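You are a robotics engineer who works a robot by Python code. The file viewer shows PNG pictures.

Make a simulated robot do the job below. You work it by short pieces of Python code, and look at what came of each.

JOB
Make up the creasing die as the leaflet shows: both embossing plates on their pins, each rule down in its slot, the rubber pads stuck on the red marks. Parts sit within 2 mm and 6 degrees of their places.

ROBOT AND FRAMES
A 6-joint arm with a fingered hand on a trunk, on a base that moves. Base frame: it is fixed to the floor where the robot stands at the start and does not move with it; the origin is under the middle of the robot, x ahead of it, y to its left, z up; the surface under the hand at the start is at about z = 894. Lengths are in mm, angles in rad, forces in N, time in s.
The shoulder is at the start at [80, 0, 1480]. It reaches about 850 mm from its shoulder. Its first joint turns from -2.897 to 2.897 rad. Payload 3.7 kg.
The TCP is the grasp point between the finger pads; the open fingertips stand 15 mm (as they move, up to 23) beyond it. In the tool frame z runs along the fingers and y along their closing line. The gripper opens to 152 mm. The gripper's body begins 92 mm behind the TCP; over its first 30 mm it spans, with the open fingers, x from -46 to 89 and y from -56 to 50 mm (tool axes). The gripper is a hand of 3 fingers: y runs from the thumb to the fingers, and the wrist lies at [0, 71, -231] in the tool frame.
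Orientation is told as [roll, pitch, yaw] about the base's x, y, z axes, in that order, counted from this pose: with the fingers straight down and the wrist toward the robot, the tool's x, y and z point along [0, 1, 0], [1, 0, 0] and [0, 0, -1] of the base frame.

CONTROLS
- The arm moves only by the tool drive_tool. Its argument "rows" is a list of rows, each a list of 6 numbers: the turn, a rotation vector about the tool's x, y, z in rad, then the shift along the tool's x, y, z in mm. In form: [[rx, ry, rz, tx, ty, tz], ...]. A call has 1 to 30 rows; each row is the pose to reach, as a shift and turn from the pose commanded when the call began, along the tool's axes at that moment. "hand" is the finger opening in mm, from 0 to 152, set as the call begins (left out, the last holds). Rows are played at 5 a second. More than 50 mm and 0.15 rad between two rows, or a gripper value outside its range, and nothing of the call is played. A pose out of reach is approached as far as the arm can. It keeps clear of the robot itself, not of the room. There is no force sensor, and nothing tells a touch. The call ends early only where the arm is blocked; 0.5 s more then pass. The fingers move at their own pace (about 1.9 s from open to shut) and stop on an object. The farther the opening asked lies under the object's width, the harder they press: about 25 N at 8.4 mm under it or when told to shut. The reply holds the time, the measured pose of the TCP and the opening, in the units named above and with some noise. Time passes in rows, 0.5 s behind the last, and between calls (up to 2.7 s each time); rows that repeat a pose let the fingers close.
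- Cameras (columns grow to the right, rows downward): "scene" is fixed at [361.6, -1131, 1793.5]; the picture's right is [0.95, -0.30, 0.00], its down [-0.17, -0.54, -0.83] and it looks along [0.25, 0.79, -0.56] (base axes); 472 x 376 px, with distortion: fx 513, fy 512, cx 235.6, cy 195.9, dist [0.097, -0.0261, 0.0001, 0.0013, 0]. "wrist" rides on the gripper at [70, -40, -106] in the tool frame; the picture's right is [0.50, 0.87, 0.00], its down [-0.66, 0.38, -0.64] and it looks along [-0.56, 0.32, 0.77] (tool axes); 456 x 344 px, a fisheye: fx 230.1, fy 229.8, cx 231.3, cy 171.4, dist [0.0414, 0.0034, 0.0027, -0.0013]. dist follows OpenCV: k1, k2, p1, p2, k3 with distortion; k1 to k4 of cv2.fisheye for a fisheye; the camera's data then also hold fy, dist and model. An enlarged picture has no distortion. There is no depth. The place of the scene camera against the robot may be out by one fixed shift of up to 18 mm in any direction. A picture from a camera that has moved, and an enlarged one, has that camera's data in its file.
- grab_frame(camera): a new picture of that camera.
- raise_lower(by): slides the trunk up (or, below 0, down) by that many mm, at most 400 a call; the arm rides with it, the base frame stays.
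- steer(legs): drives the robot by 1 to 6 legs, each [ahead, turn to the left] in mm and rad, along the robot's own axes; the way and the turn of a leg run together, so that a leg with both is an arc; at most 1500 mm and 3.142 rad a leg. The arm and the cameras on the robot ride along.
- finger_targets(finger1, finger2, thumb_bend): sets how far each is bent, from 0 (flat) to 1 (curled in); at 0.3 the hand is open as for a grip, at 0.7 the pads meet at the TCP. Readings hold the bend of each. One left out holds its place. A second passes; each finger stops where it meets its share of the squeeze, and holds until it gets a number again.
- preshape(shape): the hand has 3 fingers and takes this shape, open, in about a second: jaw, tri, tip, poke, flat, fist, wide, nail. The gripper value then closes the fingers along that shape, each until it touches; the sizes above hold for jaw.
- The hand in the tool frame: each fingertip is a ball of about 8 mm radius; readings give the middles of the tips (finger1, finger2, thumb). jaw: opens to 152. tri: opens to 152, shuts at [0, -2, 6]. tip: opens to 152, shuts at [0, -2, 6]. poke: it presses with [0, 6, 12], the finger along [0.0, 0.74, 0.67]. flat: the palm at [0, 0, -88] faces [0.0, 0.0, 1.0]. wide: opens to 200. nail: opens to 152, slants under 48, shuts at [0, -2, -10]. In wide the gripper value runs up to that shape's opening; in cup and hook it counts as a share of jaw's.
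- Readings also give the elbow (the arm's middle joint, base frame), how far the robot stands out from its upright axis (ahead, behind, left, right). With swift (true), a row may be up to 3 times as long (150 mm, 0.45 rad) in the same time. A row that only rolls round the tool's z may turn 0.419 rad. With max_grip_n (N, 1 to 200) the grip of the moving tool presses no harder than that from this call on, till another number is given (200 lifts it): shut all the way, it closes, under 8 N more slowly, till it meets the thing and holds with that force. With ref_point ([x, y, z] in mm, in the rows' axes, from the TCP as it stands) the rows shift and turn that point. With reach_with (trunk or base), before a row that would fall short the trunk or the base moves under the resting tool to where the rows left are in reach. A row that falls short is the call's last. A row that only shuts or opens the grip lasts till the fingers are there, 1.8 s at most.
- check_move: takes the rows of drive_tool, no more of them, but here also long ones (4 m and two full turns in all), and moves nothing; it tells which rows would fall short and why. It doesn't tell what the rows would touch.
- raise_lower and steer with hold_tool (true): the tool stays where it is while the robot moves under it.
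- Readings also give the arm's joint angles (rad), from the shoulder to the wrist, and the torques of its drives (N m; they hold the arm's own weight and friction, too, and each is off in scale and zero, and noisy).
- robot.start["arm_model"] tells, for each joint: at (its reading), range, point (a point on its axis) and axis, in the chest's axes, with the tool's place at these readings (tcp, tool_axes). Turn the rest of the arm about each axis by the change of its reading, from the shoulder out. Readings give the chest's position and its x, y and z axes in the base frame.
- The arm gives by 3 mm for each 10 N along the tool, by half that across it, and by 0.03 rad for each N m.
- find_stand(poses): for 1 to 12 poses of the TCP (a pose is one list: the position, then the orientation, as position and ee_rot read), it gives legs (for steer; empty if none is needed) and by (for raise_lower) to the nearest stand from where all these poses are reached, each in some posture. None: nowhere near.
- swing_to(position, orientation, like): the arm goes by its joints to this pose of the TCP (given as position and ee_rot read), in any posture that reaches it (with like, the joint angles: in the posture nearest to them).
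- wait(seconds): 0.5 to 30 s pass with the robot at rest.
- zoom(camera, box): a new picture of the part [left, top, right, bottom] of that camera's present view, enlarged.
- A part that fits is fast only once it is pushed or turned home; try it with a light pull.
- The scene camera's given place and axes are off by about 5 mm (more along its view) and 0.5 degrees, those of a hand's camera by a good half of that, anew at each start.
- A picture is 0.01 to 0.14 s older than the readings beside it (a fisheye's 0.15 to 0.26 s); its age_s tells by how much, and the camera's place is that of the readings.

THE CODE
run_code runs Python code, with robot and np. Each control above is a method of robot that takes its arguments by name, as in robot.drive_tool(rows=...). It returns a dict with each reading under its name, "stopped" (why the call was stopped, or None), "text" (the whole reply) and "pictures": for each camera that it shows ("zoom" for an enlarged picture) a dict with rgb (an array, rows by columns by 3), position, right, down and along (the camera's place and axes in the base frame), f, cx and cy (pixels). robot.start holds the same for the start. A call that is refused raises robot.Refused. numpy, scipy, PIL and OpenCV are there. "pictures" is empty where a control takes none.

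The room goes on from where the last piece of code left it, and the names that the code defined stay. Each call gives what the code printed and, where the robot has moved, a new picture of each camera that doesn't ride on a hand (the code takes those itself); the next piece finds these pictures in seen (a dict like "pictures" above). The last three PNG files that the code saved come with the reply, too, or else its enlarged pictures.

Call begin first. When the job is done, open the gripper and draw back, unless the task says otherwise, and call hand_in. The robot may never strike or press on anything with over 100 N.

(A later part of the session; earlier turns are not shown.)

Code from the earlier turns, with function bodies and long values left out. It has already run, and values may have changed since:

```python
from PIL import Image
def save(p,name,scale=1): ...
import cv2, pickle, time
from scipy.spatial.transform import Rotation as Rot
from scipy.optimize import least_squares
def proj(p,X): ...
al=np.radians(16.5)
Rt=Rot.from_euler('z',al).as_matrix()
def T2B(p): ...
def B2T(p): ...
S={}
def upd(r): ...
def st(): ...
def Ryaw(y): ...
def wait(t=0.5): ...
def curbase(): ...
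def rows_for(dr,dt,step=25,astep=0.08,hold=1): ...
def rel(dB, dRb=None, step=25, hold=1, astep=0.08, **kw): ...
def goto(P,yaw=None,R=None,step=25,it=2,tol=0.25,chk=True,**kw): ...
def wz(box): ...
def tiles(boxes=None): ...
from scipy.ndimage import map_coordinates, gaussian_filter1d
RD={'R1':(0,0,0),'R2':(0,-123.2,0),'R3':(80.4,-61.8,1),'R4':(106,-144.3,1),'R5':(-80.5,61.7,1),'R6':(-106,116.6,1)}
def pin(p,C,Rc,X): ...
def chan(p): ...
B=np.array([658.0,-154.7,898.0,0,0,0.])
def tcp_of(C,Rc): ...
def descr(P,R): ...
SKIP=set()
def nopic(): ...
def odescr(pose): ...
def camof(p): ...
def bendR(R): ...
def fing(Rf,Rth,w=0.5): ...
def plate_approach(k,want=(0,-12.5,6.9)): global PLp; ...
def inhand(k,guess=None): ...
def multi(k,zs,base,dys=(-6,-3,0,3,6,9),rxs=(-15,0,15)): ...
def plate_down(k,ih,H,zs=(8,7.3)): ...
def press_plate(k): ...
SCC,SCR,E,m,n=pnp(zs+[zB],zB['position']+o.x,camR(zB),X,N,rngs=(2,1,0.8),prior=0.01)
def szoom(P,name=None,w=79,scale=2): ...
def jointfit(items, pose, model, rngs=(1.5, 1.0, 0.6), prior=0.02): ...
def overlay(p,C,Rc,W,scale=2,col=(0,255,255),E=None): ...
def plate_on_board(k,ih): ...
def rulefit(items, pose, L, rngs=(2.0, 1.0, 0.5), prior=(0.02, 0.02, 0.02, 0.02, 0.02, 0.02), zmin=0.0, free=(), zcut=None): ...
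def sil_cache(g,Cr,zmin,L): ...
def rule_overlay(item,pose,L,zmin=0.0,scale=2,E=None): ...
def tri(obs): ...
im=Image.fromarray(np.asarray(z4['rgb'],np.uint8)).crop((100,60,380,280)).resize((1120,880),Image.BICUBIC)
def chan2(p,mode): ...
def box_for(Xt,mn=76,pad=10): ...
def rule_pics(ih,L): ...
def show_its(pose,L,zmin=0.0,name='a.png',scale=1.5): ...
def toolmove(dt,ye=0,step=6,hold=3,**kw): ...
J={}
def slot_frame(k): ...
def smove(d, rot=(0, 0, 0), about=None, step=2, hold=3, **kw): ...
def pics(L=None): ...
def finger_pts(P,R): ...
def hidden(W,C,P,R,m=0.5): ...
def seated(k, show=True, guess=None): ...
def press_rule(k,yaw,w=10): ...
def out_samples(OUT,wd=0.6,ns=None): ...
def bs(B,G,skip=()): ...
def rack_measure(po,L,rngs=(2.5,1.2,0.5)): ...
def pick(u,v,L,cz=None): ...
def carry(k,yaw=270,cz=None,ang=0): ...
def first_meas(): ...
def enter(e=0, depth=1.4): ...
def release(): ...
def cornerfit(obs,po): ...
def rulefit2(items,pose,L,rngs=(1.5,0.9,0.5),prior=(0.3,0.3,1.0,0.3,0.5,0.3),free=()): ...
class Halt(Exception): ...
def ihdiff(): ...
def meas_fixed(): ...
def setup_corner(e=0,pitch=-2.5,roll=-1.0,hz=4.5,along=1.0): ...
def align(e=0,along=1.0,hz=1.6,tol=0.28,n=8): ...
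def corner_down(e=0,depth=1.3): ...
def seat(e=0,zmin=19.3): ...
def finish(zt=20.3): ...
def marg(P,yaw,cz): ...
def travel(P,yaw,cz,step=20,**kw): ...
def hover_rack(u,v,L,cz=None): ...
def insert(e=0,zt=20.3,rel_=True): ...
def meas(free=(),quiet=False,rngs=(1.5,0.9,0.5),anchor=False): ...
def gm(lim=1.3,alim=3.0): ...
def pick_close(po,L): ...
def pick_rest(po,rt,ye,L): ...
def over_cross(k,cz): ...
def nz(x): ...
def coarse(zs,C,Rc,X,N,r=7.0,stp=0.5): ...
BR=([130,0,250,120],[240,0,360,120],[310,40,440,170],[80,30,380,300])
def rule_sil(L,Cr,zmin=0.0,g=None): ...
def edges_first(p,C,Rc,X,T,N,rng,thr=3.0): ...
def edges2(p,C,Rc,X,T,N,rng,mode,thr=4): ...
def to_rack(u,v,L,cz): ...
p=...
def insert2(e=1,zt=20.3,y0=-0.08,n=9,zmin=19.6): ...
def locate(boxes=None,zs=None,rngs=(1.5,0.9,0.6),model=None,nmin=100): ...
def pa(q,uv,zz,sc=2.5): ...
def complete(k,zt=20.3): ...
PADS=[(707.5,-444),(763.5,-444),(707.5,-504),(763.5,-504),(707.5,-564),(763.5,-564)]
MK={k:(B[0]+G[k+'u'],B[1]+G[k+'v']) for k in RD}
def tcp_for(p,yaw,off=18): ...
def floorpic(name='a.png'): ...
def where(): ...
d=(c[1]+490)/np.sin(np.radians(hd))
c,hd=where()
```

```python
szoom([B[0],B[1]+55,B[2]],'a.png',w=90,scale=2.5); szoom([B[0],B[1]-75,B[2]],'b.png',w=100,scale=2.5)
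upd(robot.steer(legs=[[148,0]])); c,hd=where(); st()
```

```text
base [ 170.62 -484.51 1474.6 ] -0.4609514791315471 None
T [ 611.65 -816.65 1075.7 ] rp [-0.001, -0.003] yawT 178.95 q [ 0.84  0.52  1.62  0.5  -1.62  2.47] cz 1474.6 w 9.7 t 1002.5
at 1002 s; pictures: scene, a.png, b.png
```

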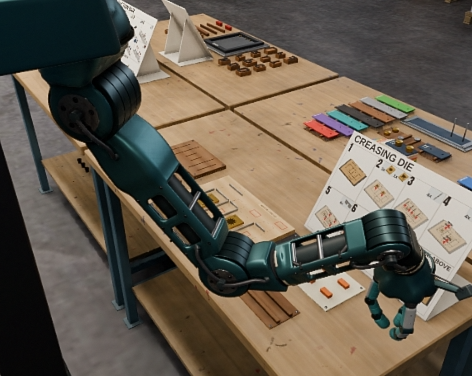

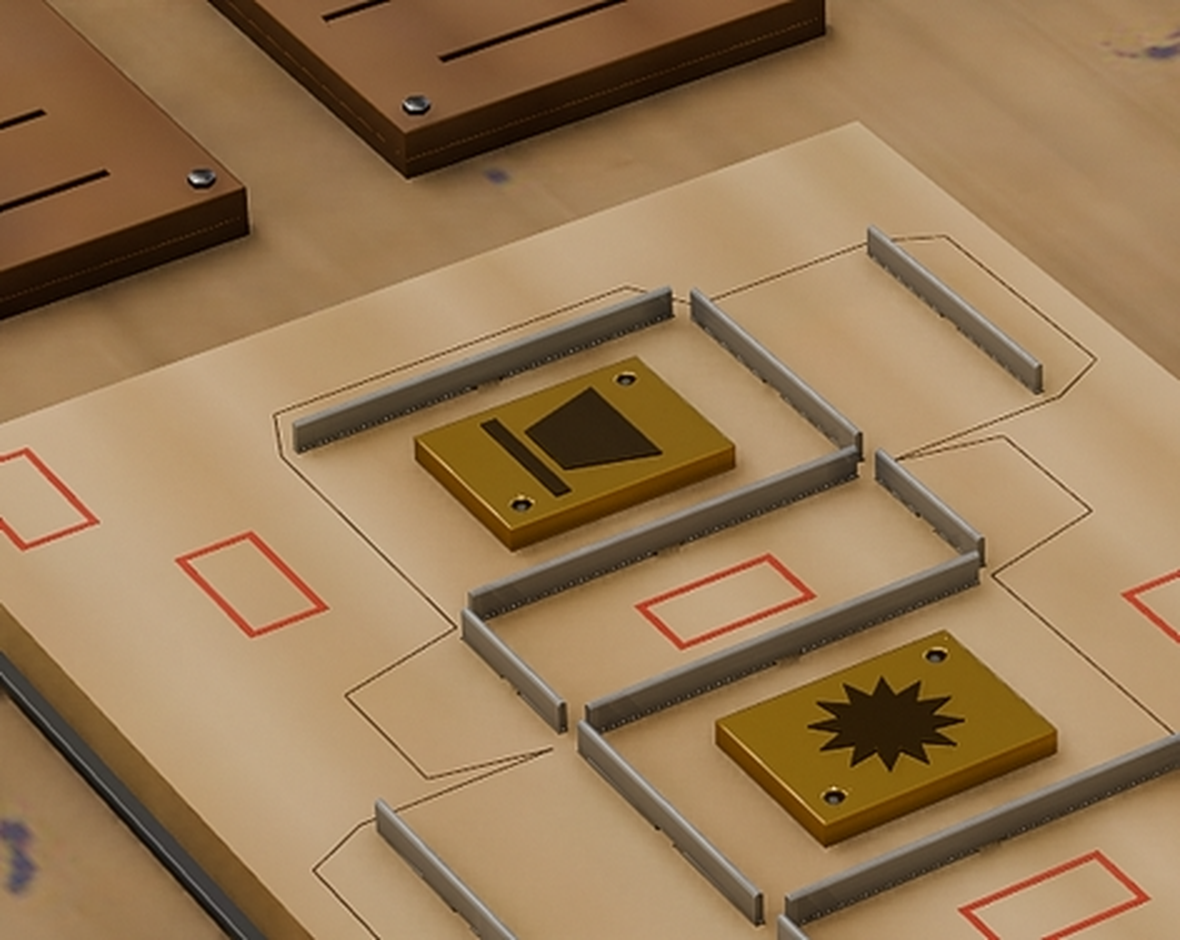

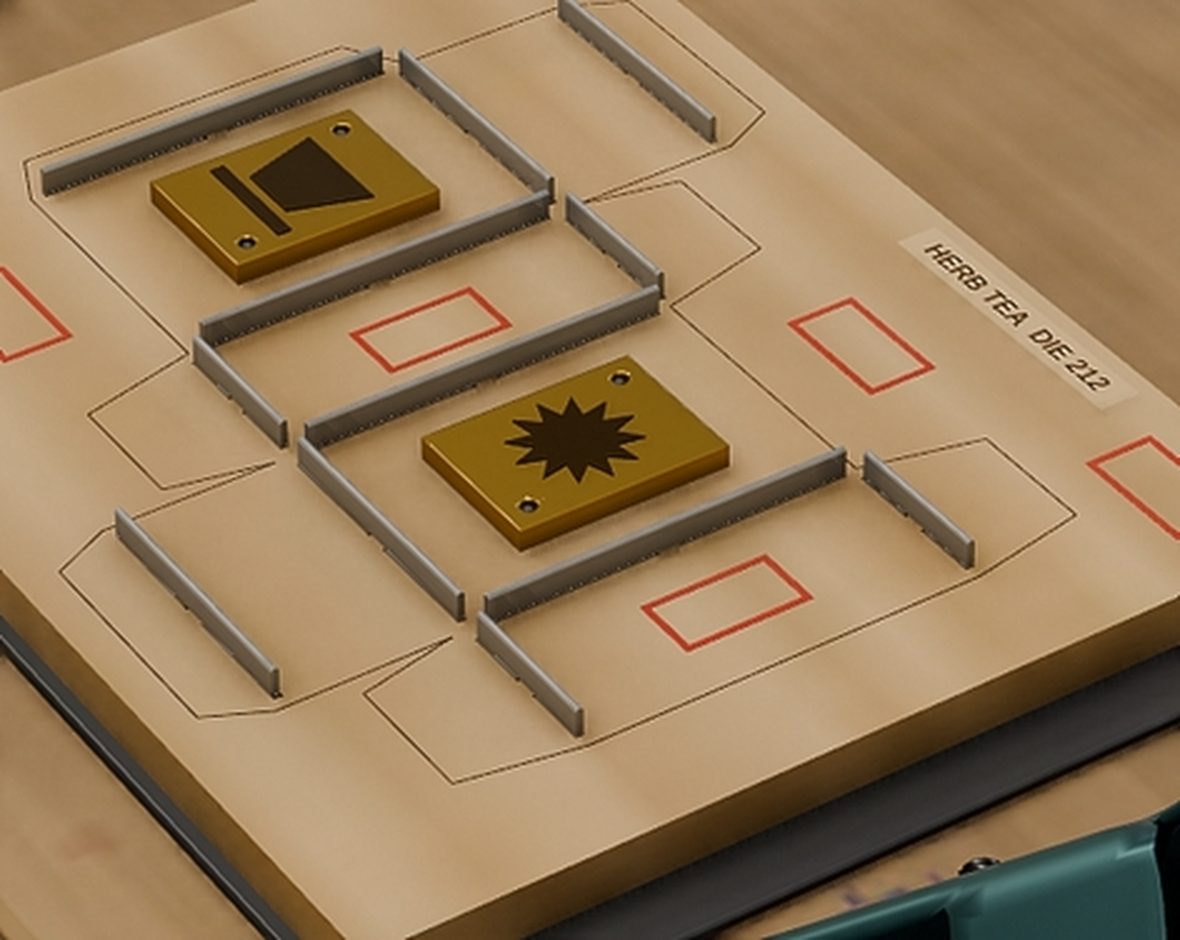

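```python
print([round(float(marg([611+t*90,-817+t*360,1075-t*85],180+t*90,1475)),2) for t in np.linspace(0,1,7)])
goto([640,-650,1010],205,it=1); goto([700,-462,965],270,it=1); wait(0.5); st()
fing(10,48); fing(10,40)
zs=tiles([[130,0,330,200]]); save(zs[0],'a.png',2); save(robot.grab_frame(camera='wrist')['pictures']['wrist'],'b.png',2)
```

```text
[0.39, 0.32, 0.27, 0.23, 0.2, 0.19, 0.19]
T [ 700.43 -463.42  964.3 ] rp [-0.001, 0.0] yawT 269.82 q [ 0.1   0.48  1.24  0.71 -1.76  1.59] cz 1474.3 w 9.7 t 1008.4
tips [[8.7, 4.5, 6.1], [-8.7, 5.4, 5.1], [0.4, -48.1, 6.1]] [0.69, 0.69, 0.49]
tips [[8.7, 4.5, 6.1], [-8.7, 5.4, 5.1], [-0.2, -41.2, 5.5]] [0.69, 0.69, 0.52]
at 1012 s; pictures: scene, a.png, b.png
```

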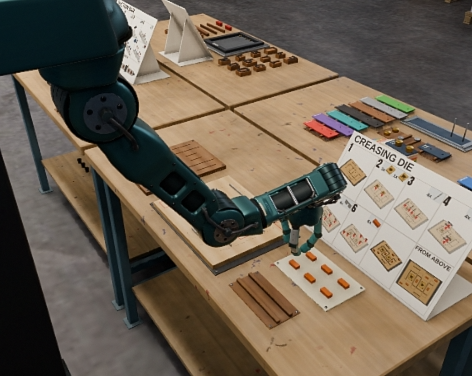

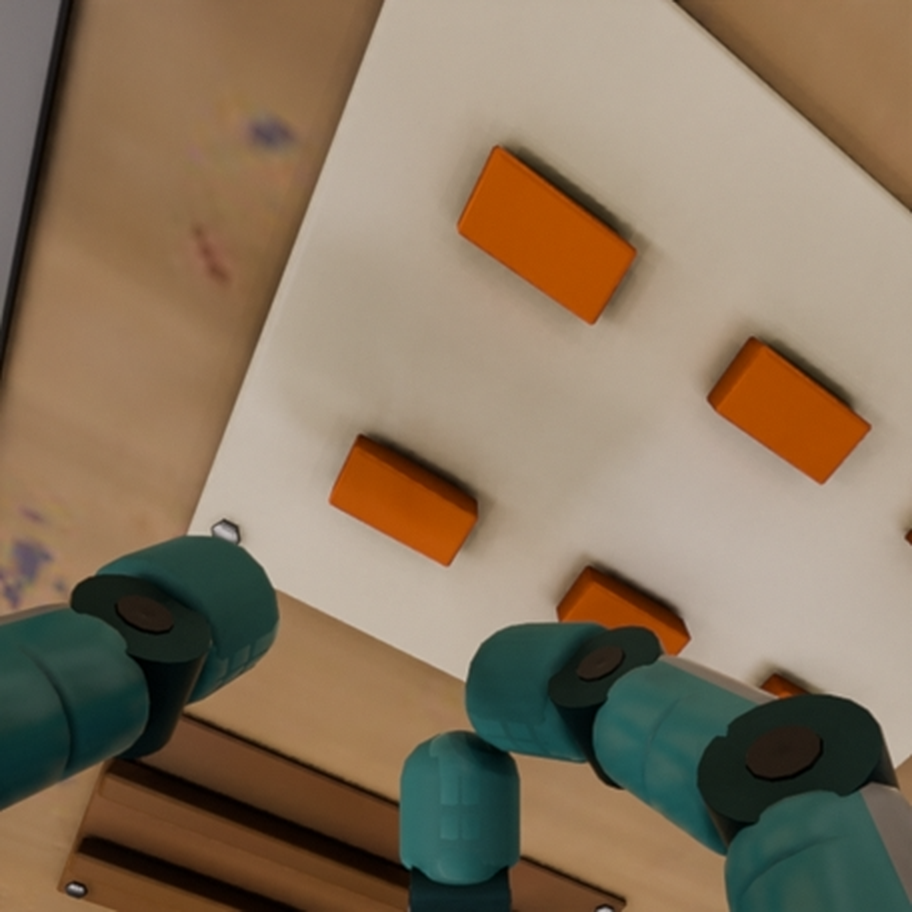

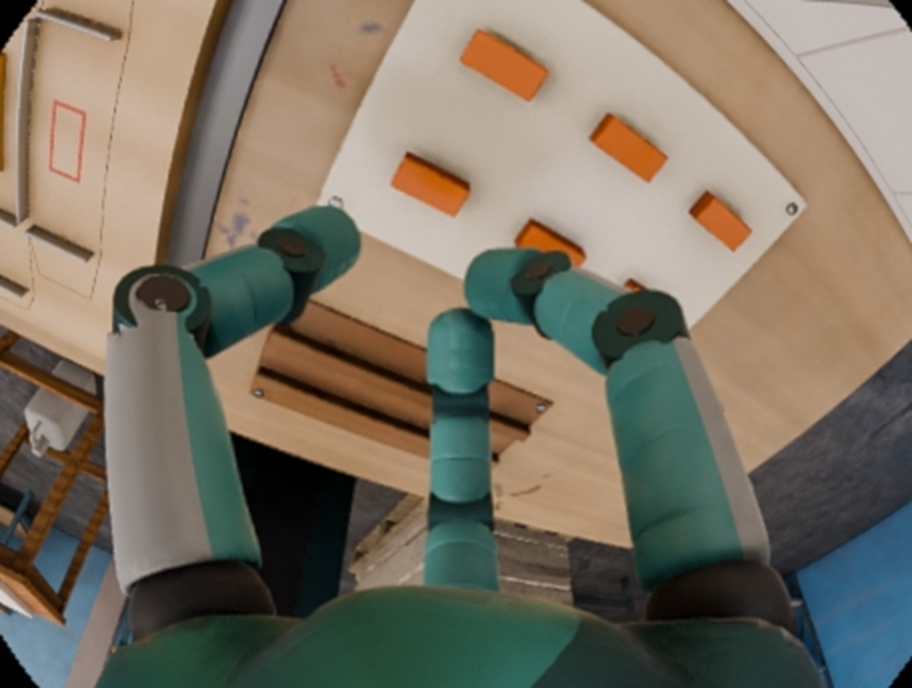

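```python
PD=np.array([30.,14.,10.])
def pchan(p):
    if 'or' not in p:
        a=cv2.GaussianBlur(np.asarray(p['rgb'],np.float32),(0,0),0.6); chan(p)
        p['or']=100*np.clip((a[...,1]-a[...,2])/(a[...,1]+6),0,1)*(a[...,0]>1.5*a[...,1]).astype(np.float32).clip(0.999,1)
        p['tl']=cv2.dilate(((a[...,1]>a[...,0]-2)&(a[...,0]<110)).astype(np.uint8),np.ones((7,7),np.uint8))
    return p['or']
def pad_sil(Cl,dims):
    # unit-box silhouette samples (origin: middle of the underside)
    hs=dims/2; c=Cl-[0,0,hs[2]]; U=[];T=[];N=[]
    for ax in range(3):
        a,b=[i for i in range(3) if i!=ax]
        for sa in (-1,1):
            for sb in (-1,1):
                fa=sa*c[a]>hs[a]; fb=sb*c[b]>hs[b]
                if fa==fb: continue
                for t in np.linspace(-1,1,max(4,int(dims[ax]/2)))*(1-1.6/hs[ax]):
                    x=np.zeros(3); x[ax]=t; x[a]=sa; x[b]=sb; U.append(x); T.append(np.eye(3)[ax]); n=np.zeros(3); n[a]=sa; n[b]=sb; N.append(n)
    return np.array(U),np.array(T),np.array(N)
def pad_pts(U,T,dims,bev=0.2): return U*(dims/2-bev*(1-T))+[0,0,dims[2]/2]
def pad_edges(p,C,Rc,po,dims,rng):
    g=pchan(p); H,W=g.shape; t,Ro=po; U,T,N=pad_sil(Ro.T@(C-t),dims); X=pad_pts(U,T,dims)@Ro.T+t
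    uv=pin(p,C,Rc,X); tt=pin(p,C,Rc,X+0.1*T@Ro.T)-uv; tt/=np.linalg.norm(tt,axis=1,keepdims=True); nn=np.c_[-tt[:,1],tt[:,0]]
    cen=pin(p,C,Rc,(t+Ro@[0,0,dims[2]/2])[None]); nn*=np.sign(((uv-cen)*nn).sum(1))[:,None]; ppm=p['f']/((X-C)@Rc[:,2]); out=[]
    for i in range(len(X)):
        r=max(2.5,rng*ppm[i]); ss=np.arange(-r-3,r+3.01,0.25); pts=uv[i]+ss[:,None]*nn[i]
        if pts.min()<1 or pts[:,0].max()>W-2 or pts[:,1].max()>H-2: continue
        pr=map_coordinates(g,[pts[:,1],pts[:,0]],order=1); d=-gaussian_filter1d(pr,3,order=1,mode='nearest')*4; j=12+np.argmax(d[12:-12])
        if d[j]<6 or j==12 or j==len(d)-13 or pr[j-12:j].max()<72: continue
        q=pts[j-4:j+12]
        if p['tl'][q[:,1].astype(int),q[:,0].astype(int)].any(): continue
        out.append([*U[i],*T[i],*pts[j],*nn[i],ppm[i]])
    return np.array(out).reshape(-1,11)
def padfit(items,po,rngs=(3,1.5,0.8),prior=(0.02,0.02,0.02,0.02,0.02,0.02),fdim=False):
    t0,R0=po; x=np.zeros(9); pw=np.r_[prior,[0.02 if fdim else 300]*3]
    pose=lambda x:((t0+R0@x[:3],R0@Rot.from_rotvec(np.radians(x[3:6])).as_matrix()),PD+x[6:])
    for rng in rngs:
        E=[pad_edges(p,C,Rc,*pose(x),rng) for p,C,Rc,w in items]
        def f(x):
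            (t,Ro),dm=pose(x)
            r=[w*((pin(p,C,Rc,pad_pts(e[:,:3],e[:,3:6],dm)@Ro.T+t)-e[:,6:8])*e[:,8:10]).sum(1)/e[:,10] for (p,C,Rc,w),e in zip(items,E) if len(e)]
            return np.concatenate(r+[x*pw])
        o=least_squares(f,x,loss='cauchy',f_scale=0.3*rng); x=o.x
    S['pE']=E; S['pits']=items; po,dm=pose(x)
    return po,(round(float(np.median(np.abs(o.fun[:-9]))),2),[len(e) for e in E]),dm
def pad_show(po,name='a.png',dims=None):
    ims=[]; dims=PD if dims is None else dims
    for (p,C,Rc,w),e in zip(S['pits'],S['pE']):
        U,T,N=pad_sil(po[1].T@(C-po[0]),dims); X=pad_pts(U,T,dims)@po[1].T+po[0]; uv=pin(p,C,Rc,X); sc=2 if w<=1 and p['f']<1800 else 4
        sc=1.5 if np.linalg.norm(C-po[0])<500 else 4
        im=overlay(p,C,Rc,X,sc)
        for u in (e[:,6:8]+0.5)*sc-0.5: cv2.circle(im,(int(round(u[0])),int(round(u[1]))),1,(0,0,255),-1)
        if sc==4:
            c=(uv.mean(0)*4).astype(int); x0=int(np.clip(c[0]-342,0,im.shape[1]-684)); y0=int(np.clip(c[1]-342,0,im.shape[0]-684)); im=im[y0:y0+684,x0:x0+684]
        ims.append(im)
    Image.fromarray(np.hstack(ims)).save(name)
def pad_zoom(po,mn=76):
    X=np.array([[a*16,b*8,c*10] for a in (-1,1) for b in (-1,1) for c in (0,1)])@po[1].T+po[0]
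    return wz(box_for((X-S['P'])@S['R'],mn=mn))
Rv=Rt@Rot.from_euler('z',90,degrees=True).as_matrix()
for u,v in PADS:
    po=(T2B([u,v,880]),Rv); z3=szoom([u,v,885]); p1,ft,dm=padfit([(z3,SCC,SCR,1)],po,prior=(.02,.02,30,30,30,.02),fdim=True); print('scene',odescr(p1),ft,dm)
for u,v in PADS[:2]+PADS[3:4]:
    po=(T2B([u,v,880]),Rv); z=pad_zoom(po); p1,ft,dm=padfit([(z,*camof(z),1)],po,rngs=(5,3,1.5,0.8),prior=(.02,.02,30,30,30,.02),fdim=True); print('wrist',odescr(p1),ft,dm)
pad_show(p1,dims=dm)
```

```text
scene [ 707.94 -443.38  880.      0.      0.     90.02] (0.01, [48]) [29.48 13.34  9.77]
scene [ 764.21 -443.2   880.      0.      0.     89.96] (0.01, [41]) [29.56 13.22  9.85]
scene [ 707.95 -503.61  880.     -0.      0.     90.04] (0.01, [48]) [29.49 13.41  9.75]
scene [ 764.17 -503.61  880.     -0.     -0.     90.01] (0.01, [48]) [29.52 13.33  9.67]
scene [ 708.06 -563.75  880.      0.      0.     89.94] (0.0, [48]) [29.56 13.44  9.75]
scene [ 764.33 -563.75  880.      0.      0.     89.98] (0.01, [48]) [29.56 13.39  9.65]
wrist [ 703.57 -445.95  880.     -0.     -0.     89.82] (0.02, [50]) [30.36 13.74 11.11]
wrist [ 760.7  -445.34  880.     -0.     -0.     89.69] (0.05, [58]) [29.16 14.07 16.84]
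wrist [ 760.43 -506.96  880.     -0.     -0.     89.82] (0.03, [54]) [29.93 14.62 10.79]
at 1012 s; pictures: a.png
```

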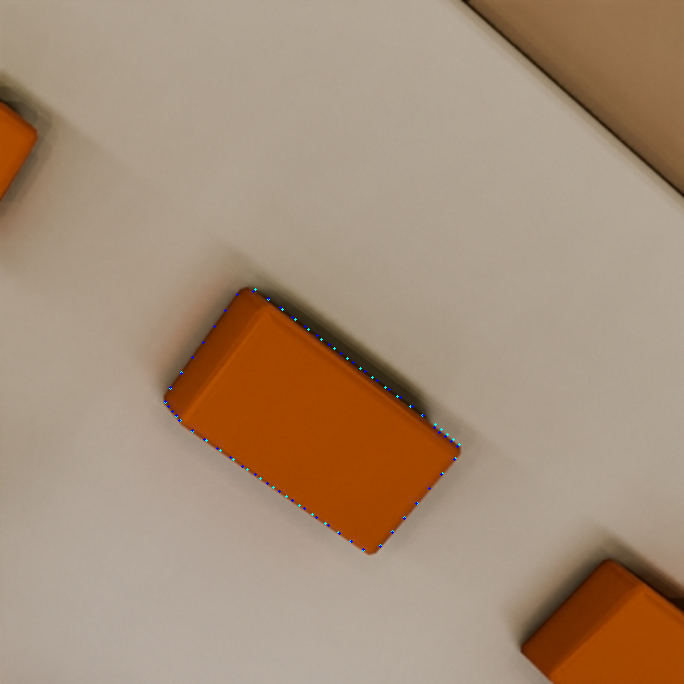

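```python
PS=[np.array([708.0+56.2*i,-443.4-60.15*j]) for j in range(3) for i in range(2)]
def sheet_fit(ids,z0=882.0,off=(-3.5,-2.3)):
    obs=[]
    for i in ids:
        po=(T2B([PS[i][0]+off[0],PS[i][1]+off[1],z0]),Rv); z=pad_zoom(po); cam=camof(z)
        p1,ft,dm=padfit([(z,*cam,1)],po,rngs=(5,3,1.5,0.8),prior=(.02,.02,30,30,30,.02))
        if ft[1][0]>12: obs.append((i,z,cam,S['pE'][0])); print(i,odescr(p1),ft)
    def f(x):
        r=[]
        for i,z,(C,Rc),e in obs:
            Rr=Rot.from_rotvec(x[3:]/200).as_matrix(); W=pad_pts(e[:,:3],e[:,3:6],PD)@Rv.T+T2B([PS[i][0]+x[0],PS[i][1]+x[1],880+x[2]])
            r.append(((pin(z,C,Rr@Rc,W)-e[:,6:8])*e[:,8:10]).sum(1)/e[:,10])
        return np.concatenate(r+[x[3:]*0.3])
    o=least_squares(f,np.r_[off,z0-880,0,0,0],loss='cauchy',f_scale=0.3); print('sheet',o.x,np.median(np.abs(o.fun))); return o.x
x=sheet_fit([0,1,3,5])
try: print(locate(([0,0,130,130],[20,60,150,190],[0,0,200,200]),nmin=30),S['fit'],J['off'])
except Exception as ex: print(ex)
```

```text
0 [ 704.04 -445.74  882.      0.     -0.     89.77] (0.06, [49])
1 [ 760.39 -445.83  882.     -0.     -0.     90.21] (0.16, [54])
3 [ 760.37 -506.21  882.     -0.     -0.     90.1 ] (0.12, [52])
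5 [ 760.33 -566.73  882.     -0.     -0.     90.17] (0.13, [50])
sheet [-7.81 -3.72  4.37 -2.92  3.98  0.09] 0.09572461969325462
[ 699.57 -464.52  963.77   -0.21   -0.09  269.81] (np.float64(0.145), 455) [ 1.23 -1.09 -0.03]
at 1012 s; pictures: 3293_zoom.png, 3294_zoom.png, 3295_zoom.png
```

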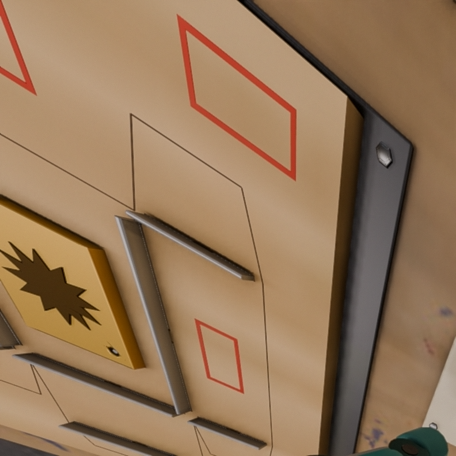

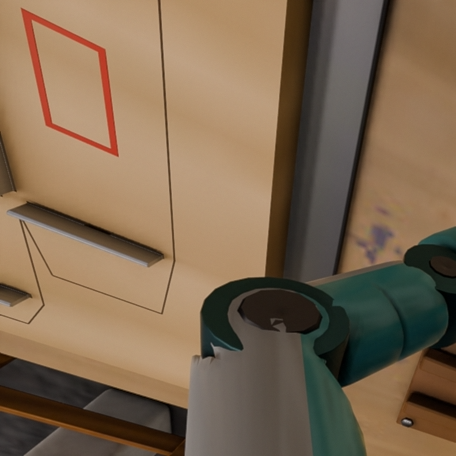

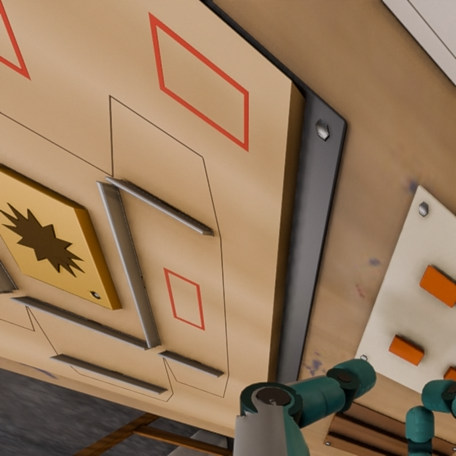

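```python
for i in (0,1,3,5):
    po=(T2B([PS[i][0]-2.5,PS[i][1]-2.5,883]),Rv); z=pad_zoom(po); z3=szoom([*PS[i],885])
    p1,ft,dm=padfit([(z,S['C'],S['Rc'],1),(z3,SCC,SCR,1)],po,rngs=(4,3,1.5,0.8),prior=(.02,.02,.02,30,30,.02)); print(i,odescr(p1),ft)
pad_show(p1); nopic()
```

```text
0 [ 704.92 -446.79  883.63   -0.      0.     89.72] (0.13, [43, 48])
1 [ 761.09 -446.63  884.34   -0.      0.     89.83] (0.11, [50, 42])
3 [ 761.16 -506.62  884.04   -0.      0.     89.88] (0.17, [50, 50])
5 [ 761.17 -566.84  884.     -0.     -0.     90.01] (0.25, [50, 50])
at 1012 s; pictures: a.png
```

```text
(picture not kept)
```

```python
ZS=884.0
PS=[np.array([705.0+56.2*i,-446.7-60.05*j]) for j in range(3) for i in range(2)]
PW=np.array([0,-20.5,17.7])   # wanted place of the pad's underside in the tool frame before closing
def pad_meas(po,rngs=(3,1.5,0.8)):
    z=pad_zoom(po); cam=camof(z); P,R=tcp_of(*cam); g=(np.r_[po[0][:2],ZS],po[1])
    p1,ft,dm=padfit([(z,*cam,1)],g,rngs=rngs,prior=(.02,.02,1.5,30,30,.02)); t=R.T@(p1[0]-P); ax=R.T@p1[1][:,0]
    ye=np.degrees(np.arctan(-ax[0]/ax[1])); S['vP'],S['vR']=P,R
    print('pad',odescr(p1),ft,'in tool',t,'yaw err %.2f'%ye,'tilt',descr(P,R)[3:5]); return p1,t,ye
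def tmove(dt,ye=0,step=4,**kw):
    return upd(robot.drive_tool(rows=rows_for(np.array([0,0,np.radians(ye)]),np.array(dt,float),step,0.08,3),**kw))
fing(10,46)
p=tcp_for(PS[0],270,20.5); goto([p[0],p[1],935],270,it=1); wait(0.5)
po=(T2B([*PS[0],ZS]),Rv); po,t,ye=pad_meas(po)
tmove(t-PW-[0,0,15],ye if abs(ye)>0.5 else 0); po,t,ye=pad_meas(po); pad_show(po); szoom([*PS[0],895],'b.png'); st()
```

```text
tips [[8.7, 4.5, 6.1], [-8.7, 5.4, 5.1], [-0.1, -46.8, 6.2]] [0.69, 0.69, 0.5]
pad [ 704.63 -445.36  882.97    0.     -0.     89.94] (0.04, [44]) in tool [  0.47 -21.33  50.88] yaw err 0.36 tilt [-0.17 -0.2 ]
pad [ 704.8  -444.47  883.98    0.     -0.     89.85] (0.1, [47]) in tool [  0.27 -20.02  33.42] yaw err 0.43 tilt [-0.25 -0.03]
T [ 704.85 -464.31  916.8 ] rp [-0.001, -0.002] yawT 270.28 q [ 0.1   0.52  1.    0.69 -1.61  1.45] cz 1474.3 w 36.7 t 1016.5
at 1017 s; pictures: scene, a.png, b.png
```

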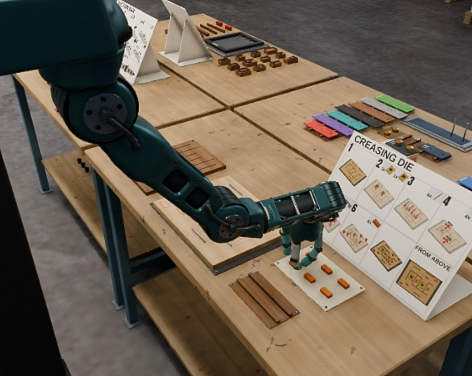

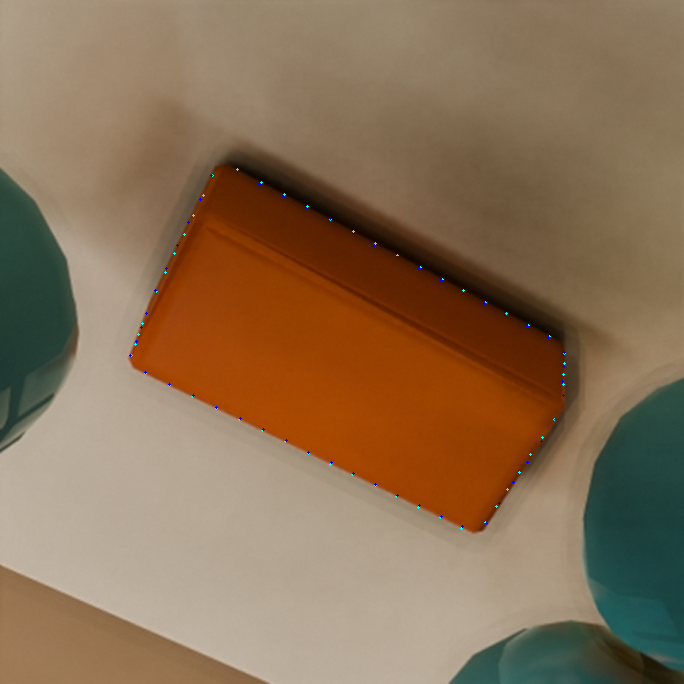

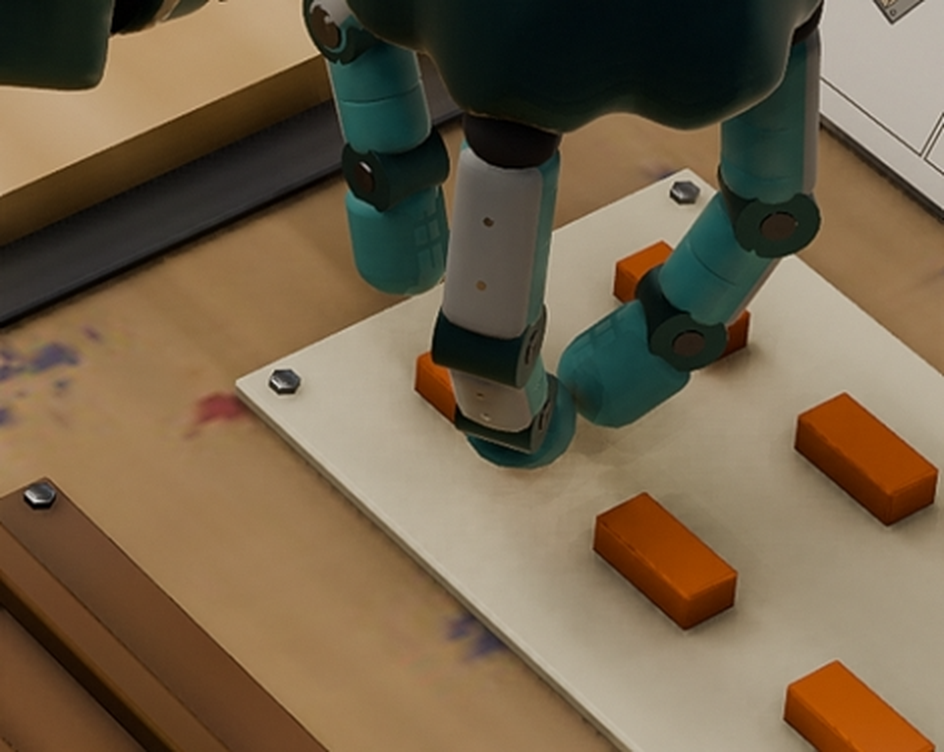

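```python
tmove(t-PW-[0,0,1.0],0,step=3); po,t,ye=pad_meas(po); pad_show(po); szoom([*PS[0],890],'b.png',w=50); st()
z=wz([150,80,290,220]); save(z,'c.png',2)
print(S['r']['joint torques'])
```

```text
pad [ 704.11 -444.82  883.24    0.     -0.     89.8 ] (0.07, [44]) in tool [ -0.7  -20.09  19.54] yaw err 0.52 tilt [-0.26 -0.21]
T [ 705.64 -465.9   902.5 ] rp [-0.001, -0.002] yawT 270.28 q [ 0.1   0.54  0.92  0.69 -1.56  1.41] cz 1474.3 w 36.7 t 1018.2
[0.04, 16.33, 0.89, 6.57, 0.8, -0.16, -0.09]
at 1018 s; pictures: scene, a.png, b.png, c.png
```

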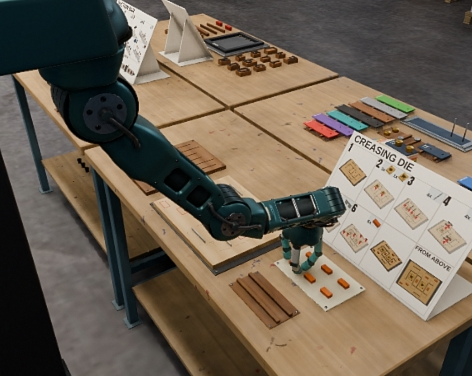

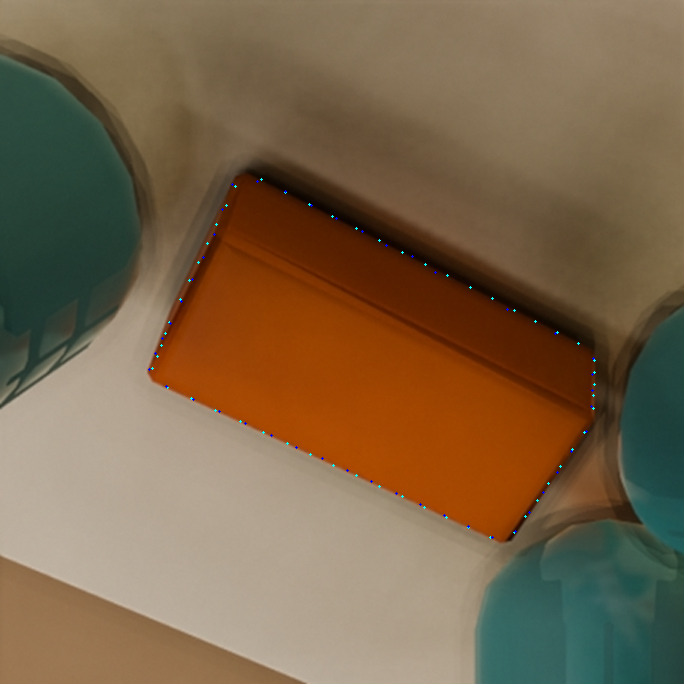

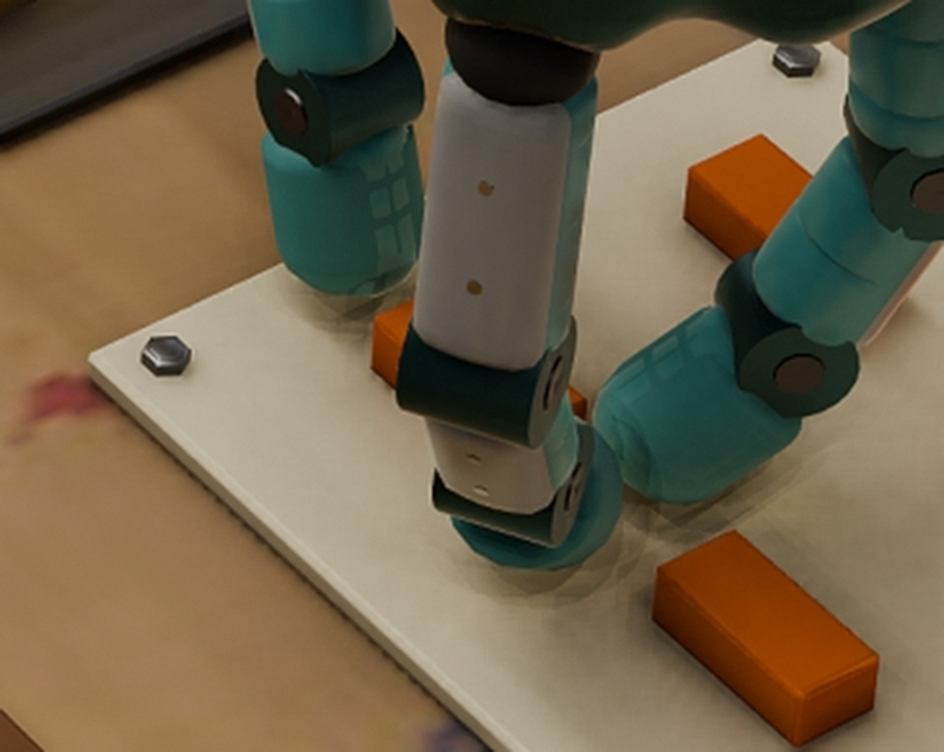

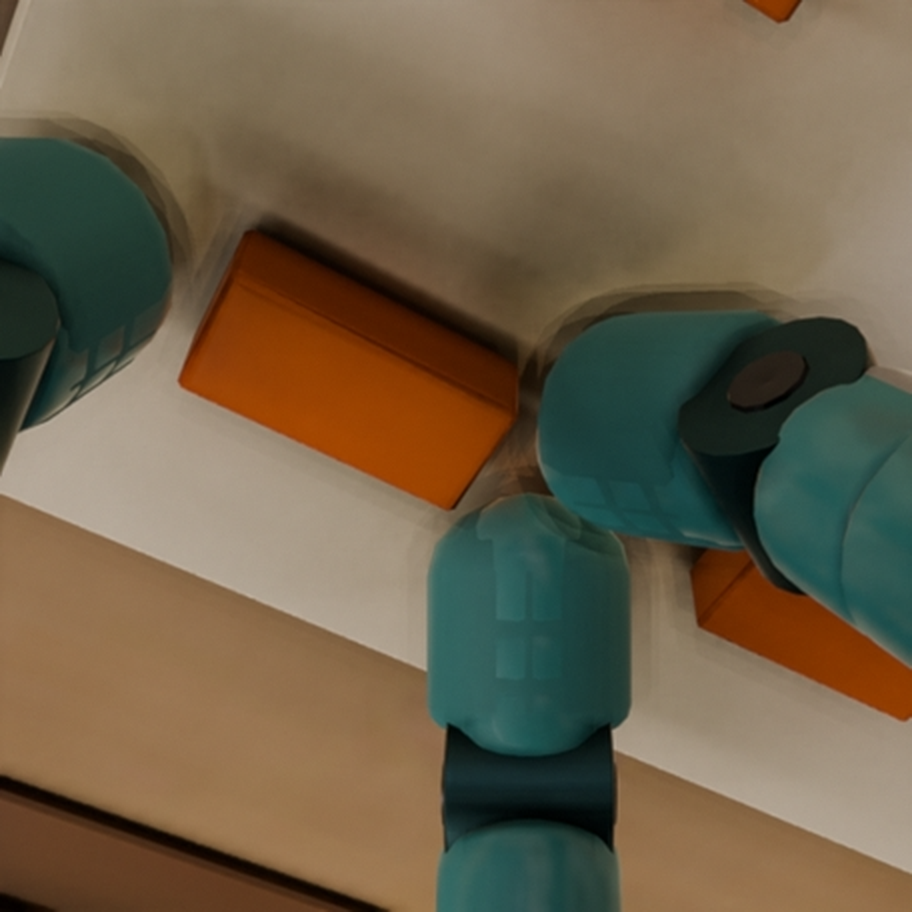

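```python
tmove([-0.6,-1.4,1.5],0,step=1,max_grip_n=8); po,t,ye=pad_meas(po); print(S['r']['joint torques'])
r=upd(robot.finger_targets(thumb_bend=bendR(32))); r=wait(0.6); print(r['fingertips'],r['bend'])
po,t,ye=pad_meas(po); pad_show(po)
```

```text
pad [ 705.07 -446.7   882.9     0.     -0.     89.68] (0.06, [35]) in tool [  0.23 -19.06  17.41] yaw err 0.65 tilt [-0.15 -0.11]
[0.03, 16.15, 1.98, 6.62, 0.82, -0.26, -0.05]
[[9.6, 5.7, 7.0], [-8.9, 5.1, 6.9], [0.6, -35.8, 6.4]] [0.68, 0.68, 0.56]
pad [ 706.07 -449.68  883.97    0.     -0.     92.2 ] (0.05, [24]) in tool [  1.27 -16.2   16.77] yaw err -1.86 tilt [-0.16 -0.13]
at 1021 s; pictures: scene, a.png
```

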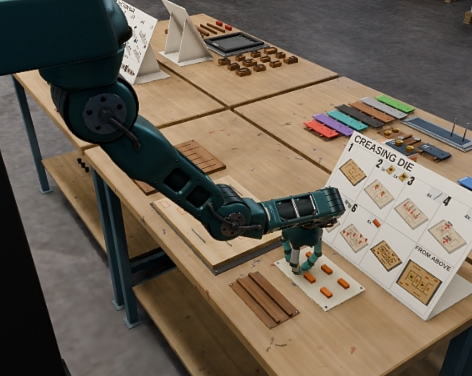

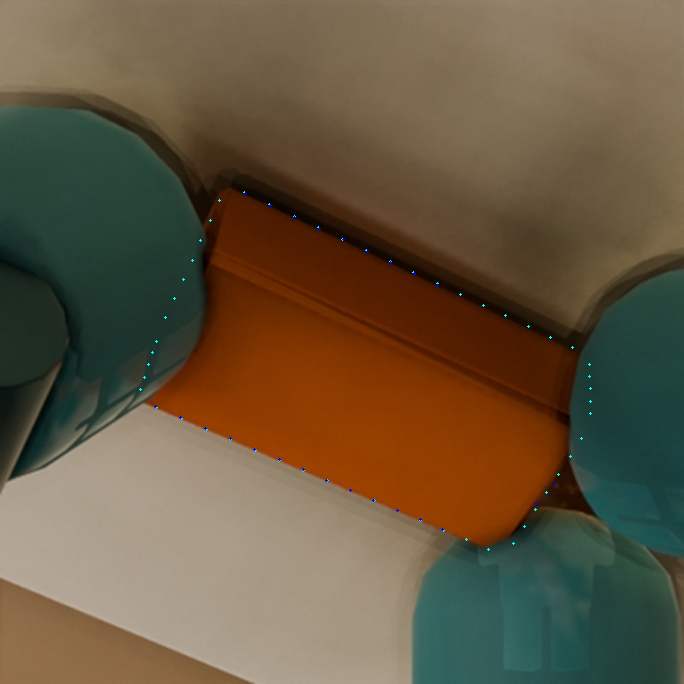

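```python
ih=(S['vR'].T@(po[0]-S['vP']),S['vR'].T@po[1])
rel([0,0,4],step=1,hold=2); rel([0,0,16],step=4,hold=3)
def held_meas(ih,prior=(.05,.05,1.0,.15,.15,.05),rngs=(2,1.2,0.7)):
    z=pad_zoom((S['P']+S['R']@ih[0],S['R']@ih[1])); cam=camof(z); P,R=tcp_of(*cam)
    p1,ft,dm=padfit([(z,*cam,1)],(P+R@ih[0],R@ih[1]),rngs=rngs,prior=prior); ih=(R.T@(p1[0]-P),R.T@p1[1])
    print('held',odescr(p1),ft,'in tool',ih[0]); return p1,ih
po,ih2=held_meas(ih); pad_show(po); szoom(B2T(po[0]),'b.png',w=50); print(S['r']['fingertips'])
```

```text
held [ 704.03 -448.35  902.47    7.24   -0.08   92.04] (0.01, [29]) in tool [  0.57 -16.3   16.8 ]
[[9.6, 5.7, 7.0], [-10.4, 6.3, 6.3], [0.6, -35.8, 6.4]]
at 1025 s; pictures: scene, a.png, b.png
```

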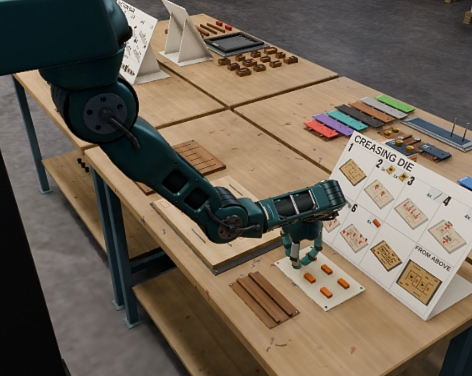

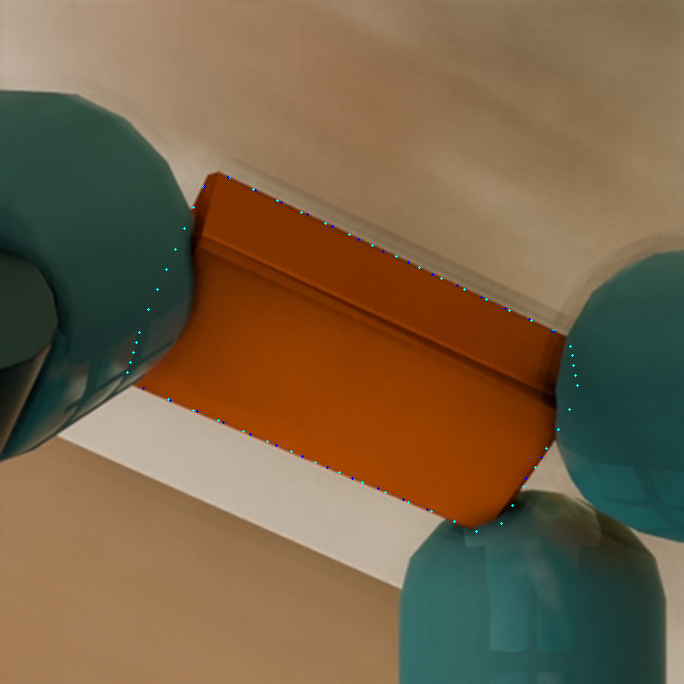

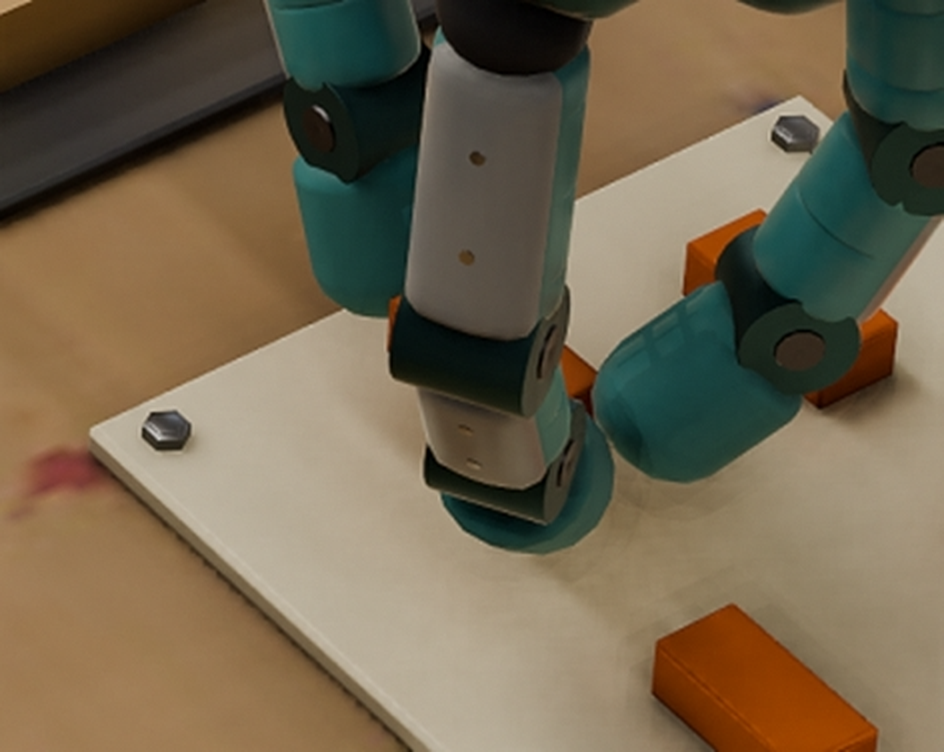

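```python
def pmeas(quiet=False):
    k=J['mark']; d=locate(BR); P,R=S['vP'],S['vR']; ih=J['pih']; g=(P+R@ih[0],R@ih[1])
    z=pad_zoom((S['P']+S['R']@ih[0],S['R']@ih[1]))
    p1,ft,dm=padfit([(z,S['C'],S['Rc'],1)],g,rngs=(2,1.2,0.7),prior=(.05,.05,3.0,1,.5,.05)); J['pp']=p1
    e=B2T(p1[0])-[*MK[k],B[2]]; ax=B2T(p1[1][:,0]); a=(np.degrees(np.arctan2(ax[1],ax[0]))-90*RD[k][2]+90)%180-90; up=B2T(p1[1][:,2])
    J['pe']=e; J['pa']=a; J['up']=up; J['d']=d
    if not quiet: print('off',e,'ang %.2f'%a,'up',up[:2]*57.3,'ih',R.T@(p1[0]-P),'tcpz %.2f'%(d[2]-B[2]),ft,'%.2f/%d'%S['fit'])
    return e,a
def pmove(d,a=0,step=3,hold=3):
    w=np.array([0,0,np.radians(a)]); arm=B2T(J['pp'][0]-S['vP']); return rel(np.array(d,float)+arm-Rot.from_rotvec(w).apply(arm),w,step=step,hold=hold,astep=0.03)
def over_mark(k,yaw,cz):
    J['mark']=k; R=Ryaw(yaw); p=np.r_[MK[k],0]-B2T(R@(J['pih'][0]*[1,1,0]))
    if B2T(S['P'])[2]<946: rel([0,0,950-B2T(S['P'])[2]],step=10)
    travel([p[0],p[1],948],yaw,cz); goto([p[0],p[1],930],yaw,it=1,step=8); wait(0.5); st()
print(RD,[round(float(marg([*tcp_for(MK['R3'],270)[:2],z],270,c)),2) for c in (1380,1430,1474) for z in (915,950)])
po,ih2=held_meas(ih,prior=(.05,.05,3.0,1,.5,.05)); J['pih']=ih2; SKIP.add('R3')
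over_mark('R3',270,1430); pmeas(); pad_show(J['pp']); szoom(B2T(J['pp'][0]),'b.png')
```

```text
{'R1': (0, 0, 0), 'R2': (0, -123.2, 0), 'R3': (80.4, -61.8, 1), 'R4': (106, -144.3, 1), 'R5': (-80.5, 61.7, 1), 'R6': (-106, 116.6, 1)} [0.53, 0.48, 0.23, 0.47, -9.0, 0.14]
held [ 704.54 -448.27  902.48    0.09   -0.06   91.66] (0.14, [29]) in tool [  1.08 -16.38  16.79]
T [ 741.55 -236.55  930.  ] rp [-0.003, 0.002] yawT 269.93 q [-0.35  0.78  0.73  0.68 -1.3   1.8 ] cz 1428.8 w 27.8 t 1032.2
off [-1.19 -1.98 15.02] ang 1.97 up [-0.12 -0.1 ] ih [  1.32 -16.22  16.8 ] tcpz 31.82 (0.08, [30]) 0.17/121
at 1032 s; pictures: scene, a.png, b.png
```

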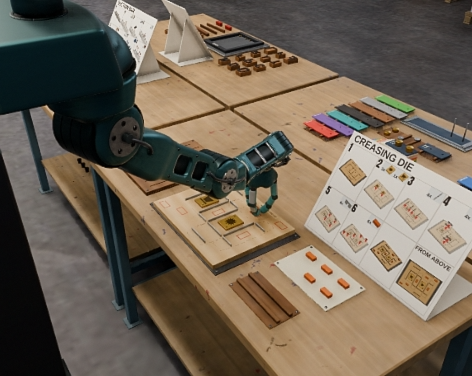

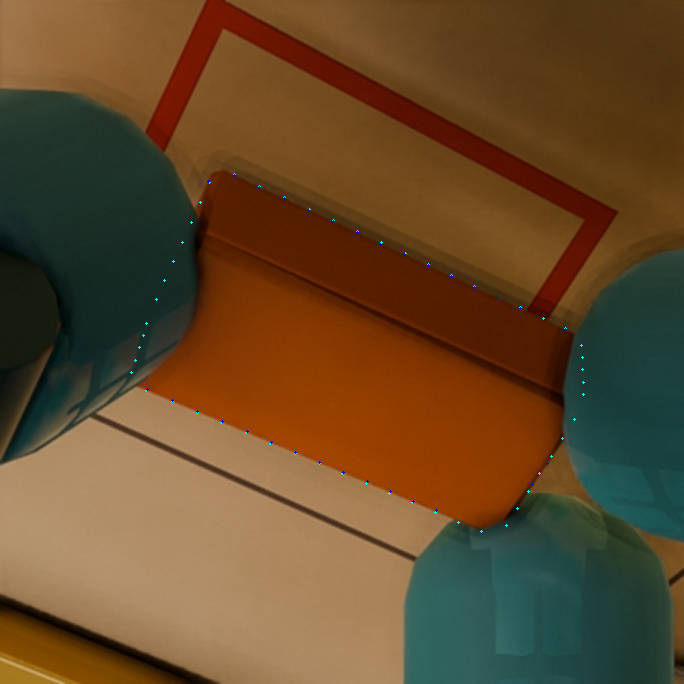

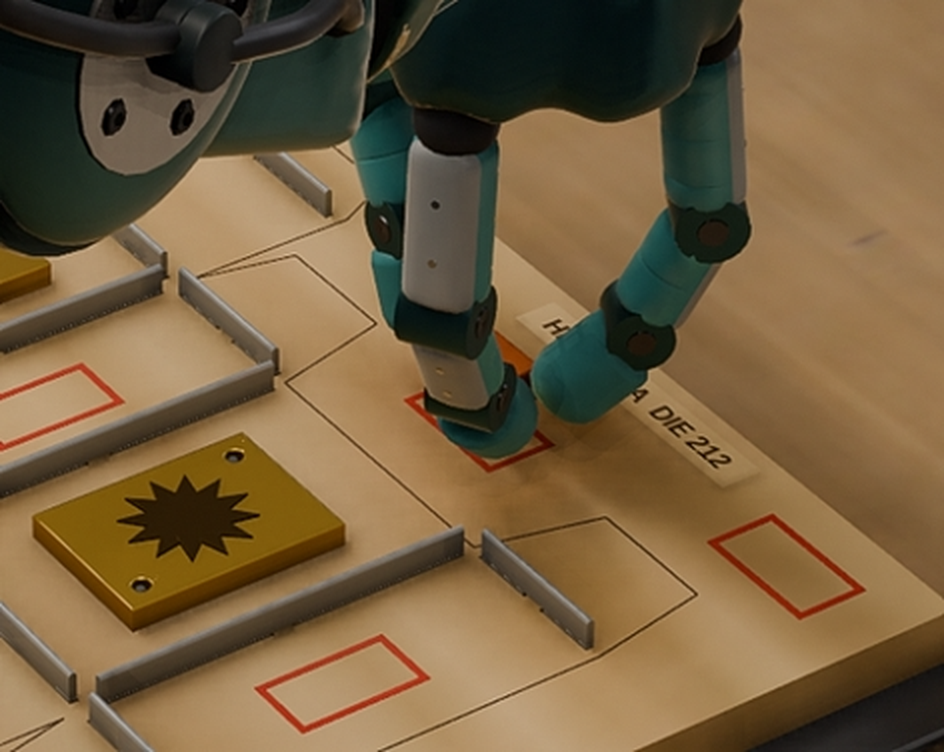

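```python
def chan(p):
    if 'g' not in p:
        a=np.asarray(p['rgb'],np.float32); p['g']=a[...,1].copy(); b=cv2.GaussianBlur(a,(0,0),0.8)
        o=((b[...,1]>0.26*b[...,0])&(b[...,1]<0.52*b[...,0])&(b[...,2]<0.25*b[...,1])).astype(np.uint8); o=cv2.morphologyEx(o,cv2.MORPH_OPEN,np.ones((5,5),np.uint8)); p['om']=o
        p['teal']=cv2.dilate(((a[...,1]>a[...,0]+3)).astype(np.uint8)|o,np.ones((5,5),np.uint8))
    return p['g']
SKIP.discard('R3')
BP=([130,0,250,120],[240,0,360,120],[310,40,440,170],[20,40,150,170],[150,170,310,300],[60,10,400,300])
def pmeas(quiet=False):
    k=J['mark']; ih=J['pih']; z=pad_zoom((S['P']+S['R']@ih[0],S['R']@ih[1])); d=locate(zs=[z]+tiles(BP),nmin=80); P,R=S['vP'],S['vR']; g=(P+R@ih[0],R@ih[1])
    p1,ft,dm=padfit([(z,S['C'],S['Rc'],1)],g,rngs=(2,1.2,0.7),prior=(.05,.05,3.0,1,.5,.05)); J['pp']=p1
    e=B2T(p1[0])-[*MK[k],B[2]]; ax=B2T(p1[1][:,0]); a=(np.degrees(np.arctan2(ax[1],ax[0]))-90*RD[k][2]+90)%180-90; up=B2T(p1[1][:,2])
    J['pe']=e; J['pa']=a; J['up']=up; J['d']=d
    if not quiet: print('off',e,'ang %.2f'%a,'up',up[:2]*57.3,'ih',R.T@(p1[0]-P),'tcpz %.2f'%(d[2]-B[2]),ft,'%.2f/%d'%S['fit'])
    return e,a
def palign(hz=2.8,n=6):
    e,a=pmeas()
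    for i in range(n):
        if np.abs(e[:2]).max()>7 or abs(a)>9: raise Halt('too far off')
        d=np.array([0,0,hz])-e
        if np.hypot(*d[:2])<0.55+0.05*i and abs(d[2])<1.1 and abs(a)<1.0: return True
        if abs(d[2])<0.8: d[2]=0
        g=1.0 if np.abs(d).max()>2 else 0.75
        pmove(d*g,-a if abs(a)>0.7 else 0); e,a=pmeas()
    return False
print(palign()); pad_show(J['pp']); szoom(B2T(J['pp'][0]),'b.png',w=50)
```

```text
off [-1.12 -1.98 15.08] ang 2.01 up [ 0.03 -0.13] ih [  1.32 -16.21  16.8 ] tcpz 31.87 (0.09, [31]) 0.17/304
off [ 0.19 -0.26  2.66] ang 0.19 up [-0.23  0.08] ih [  1.43 -16.4   16.79] tcpz 19.50 (0.02, [12]) 0.17/266
True
at 1034 s; pictures: scene, a.png, b.png
```

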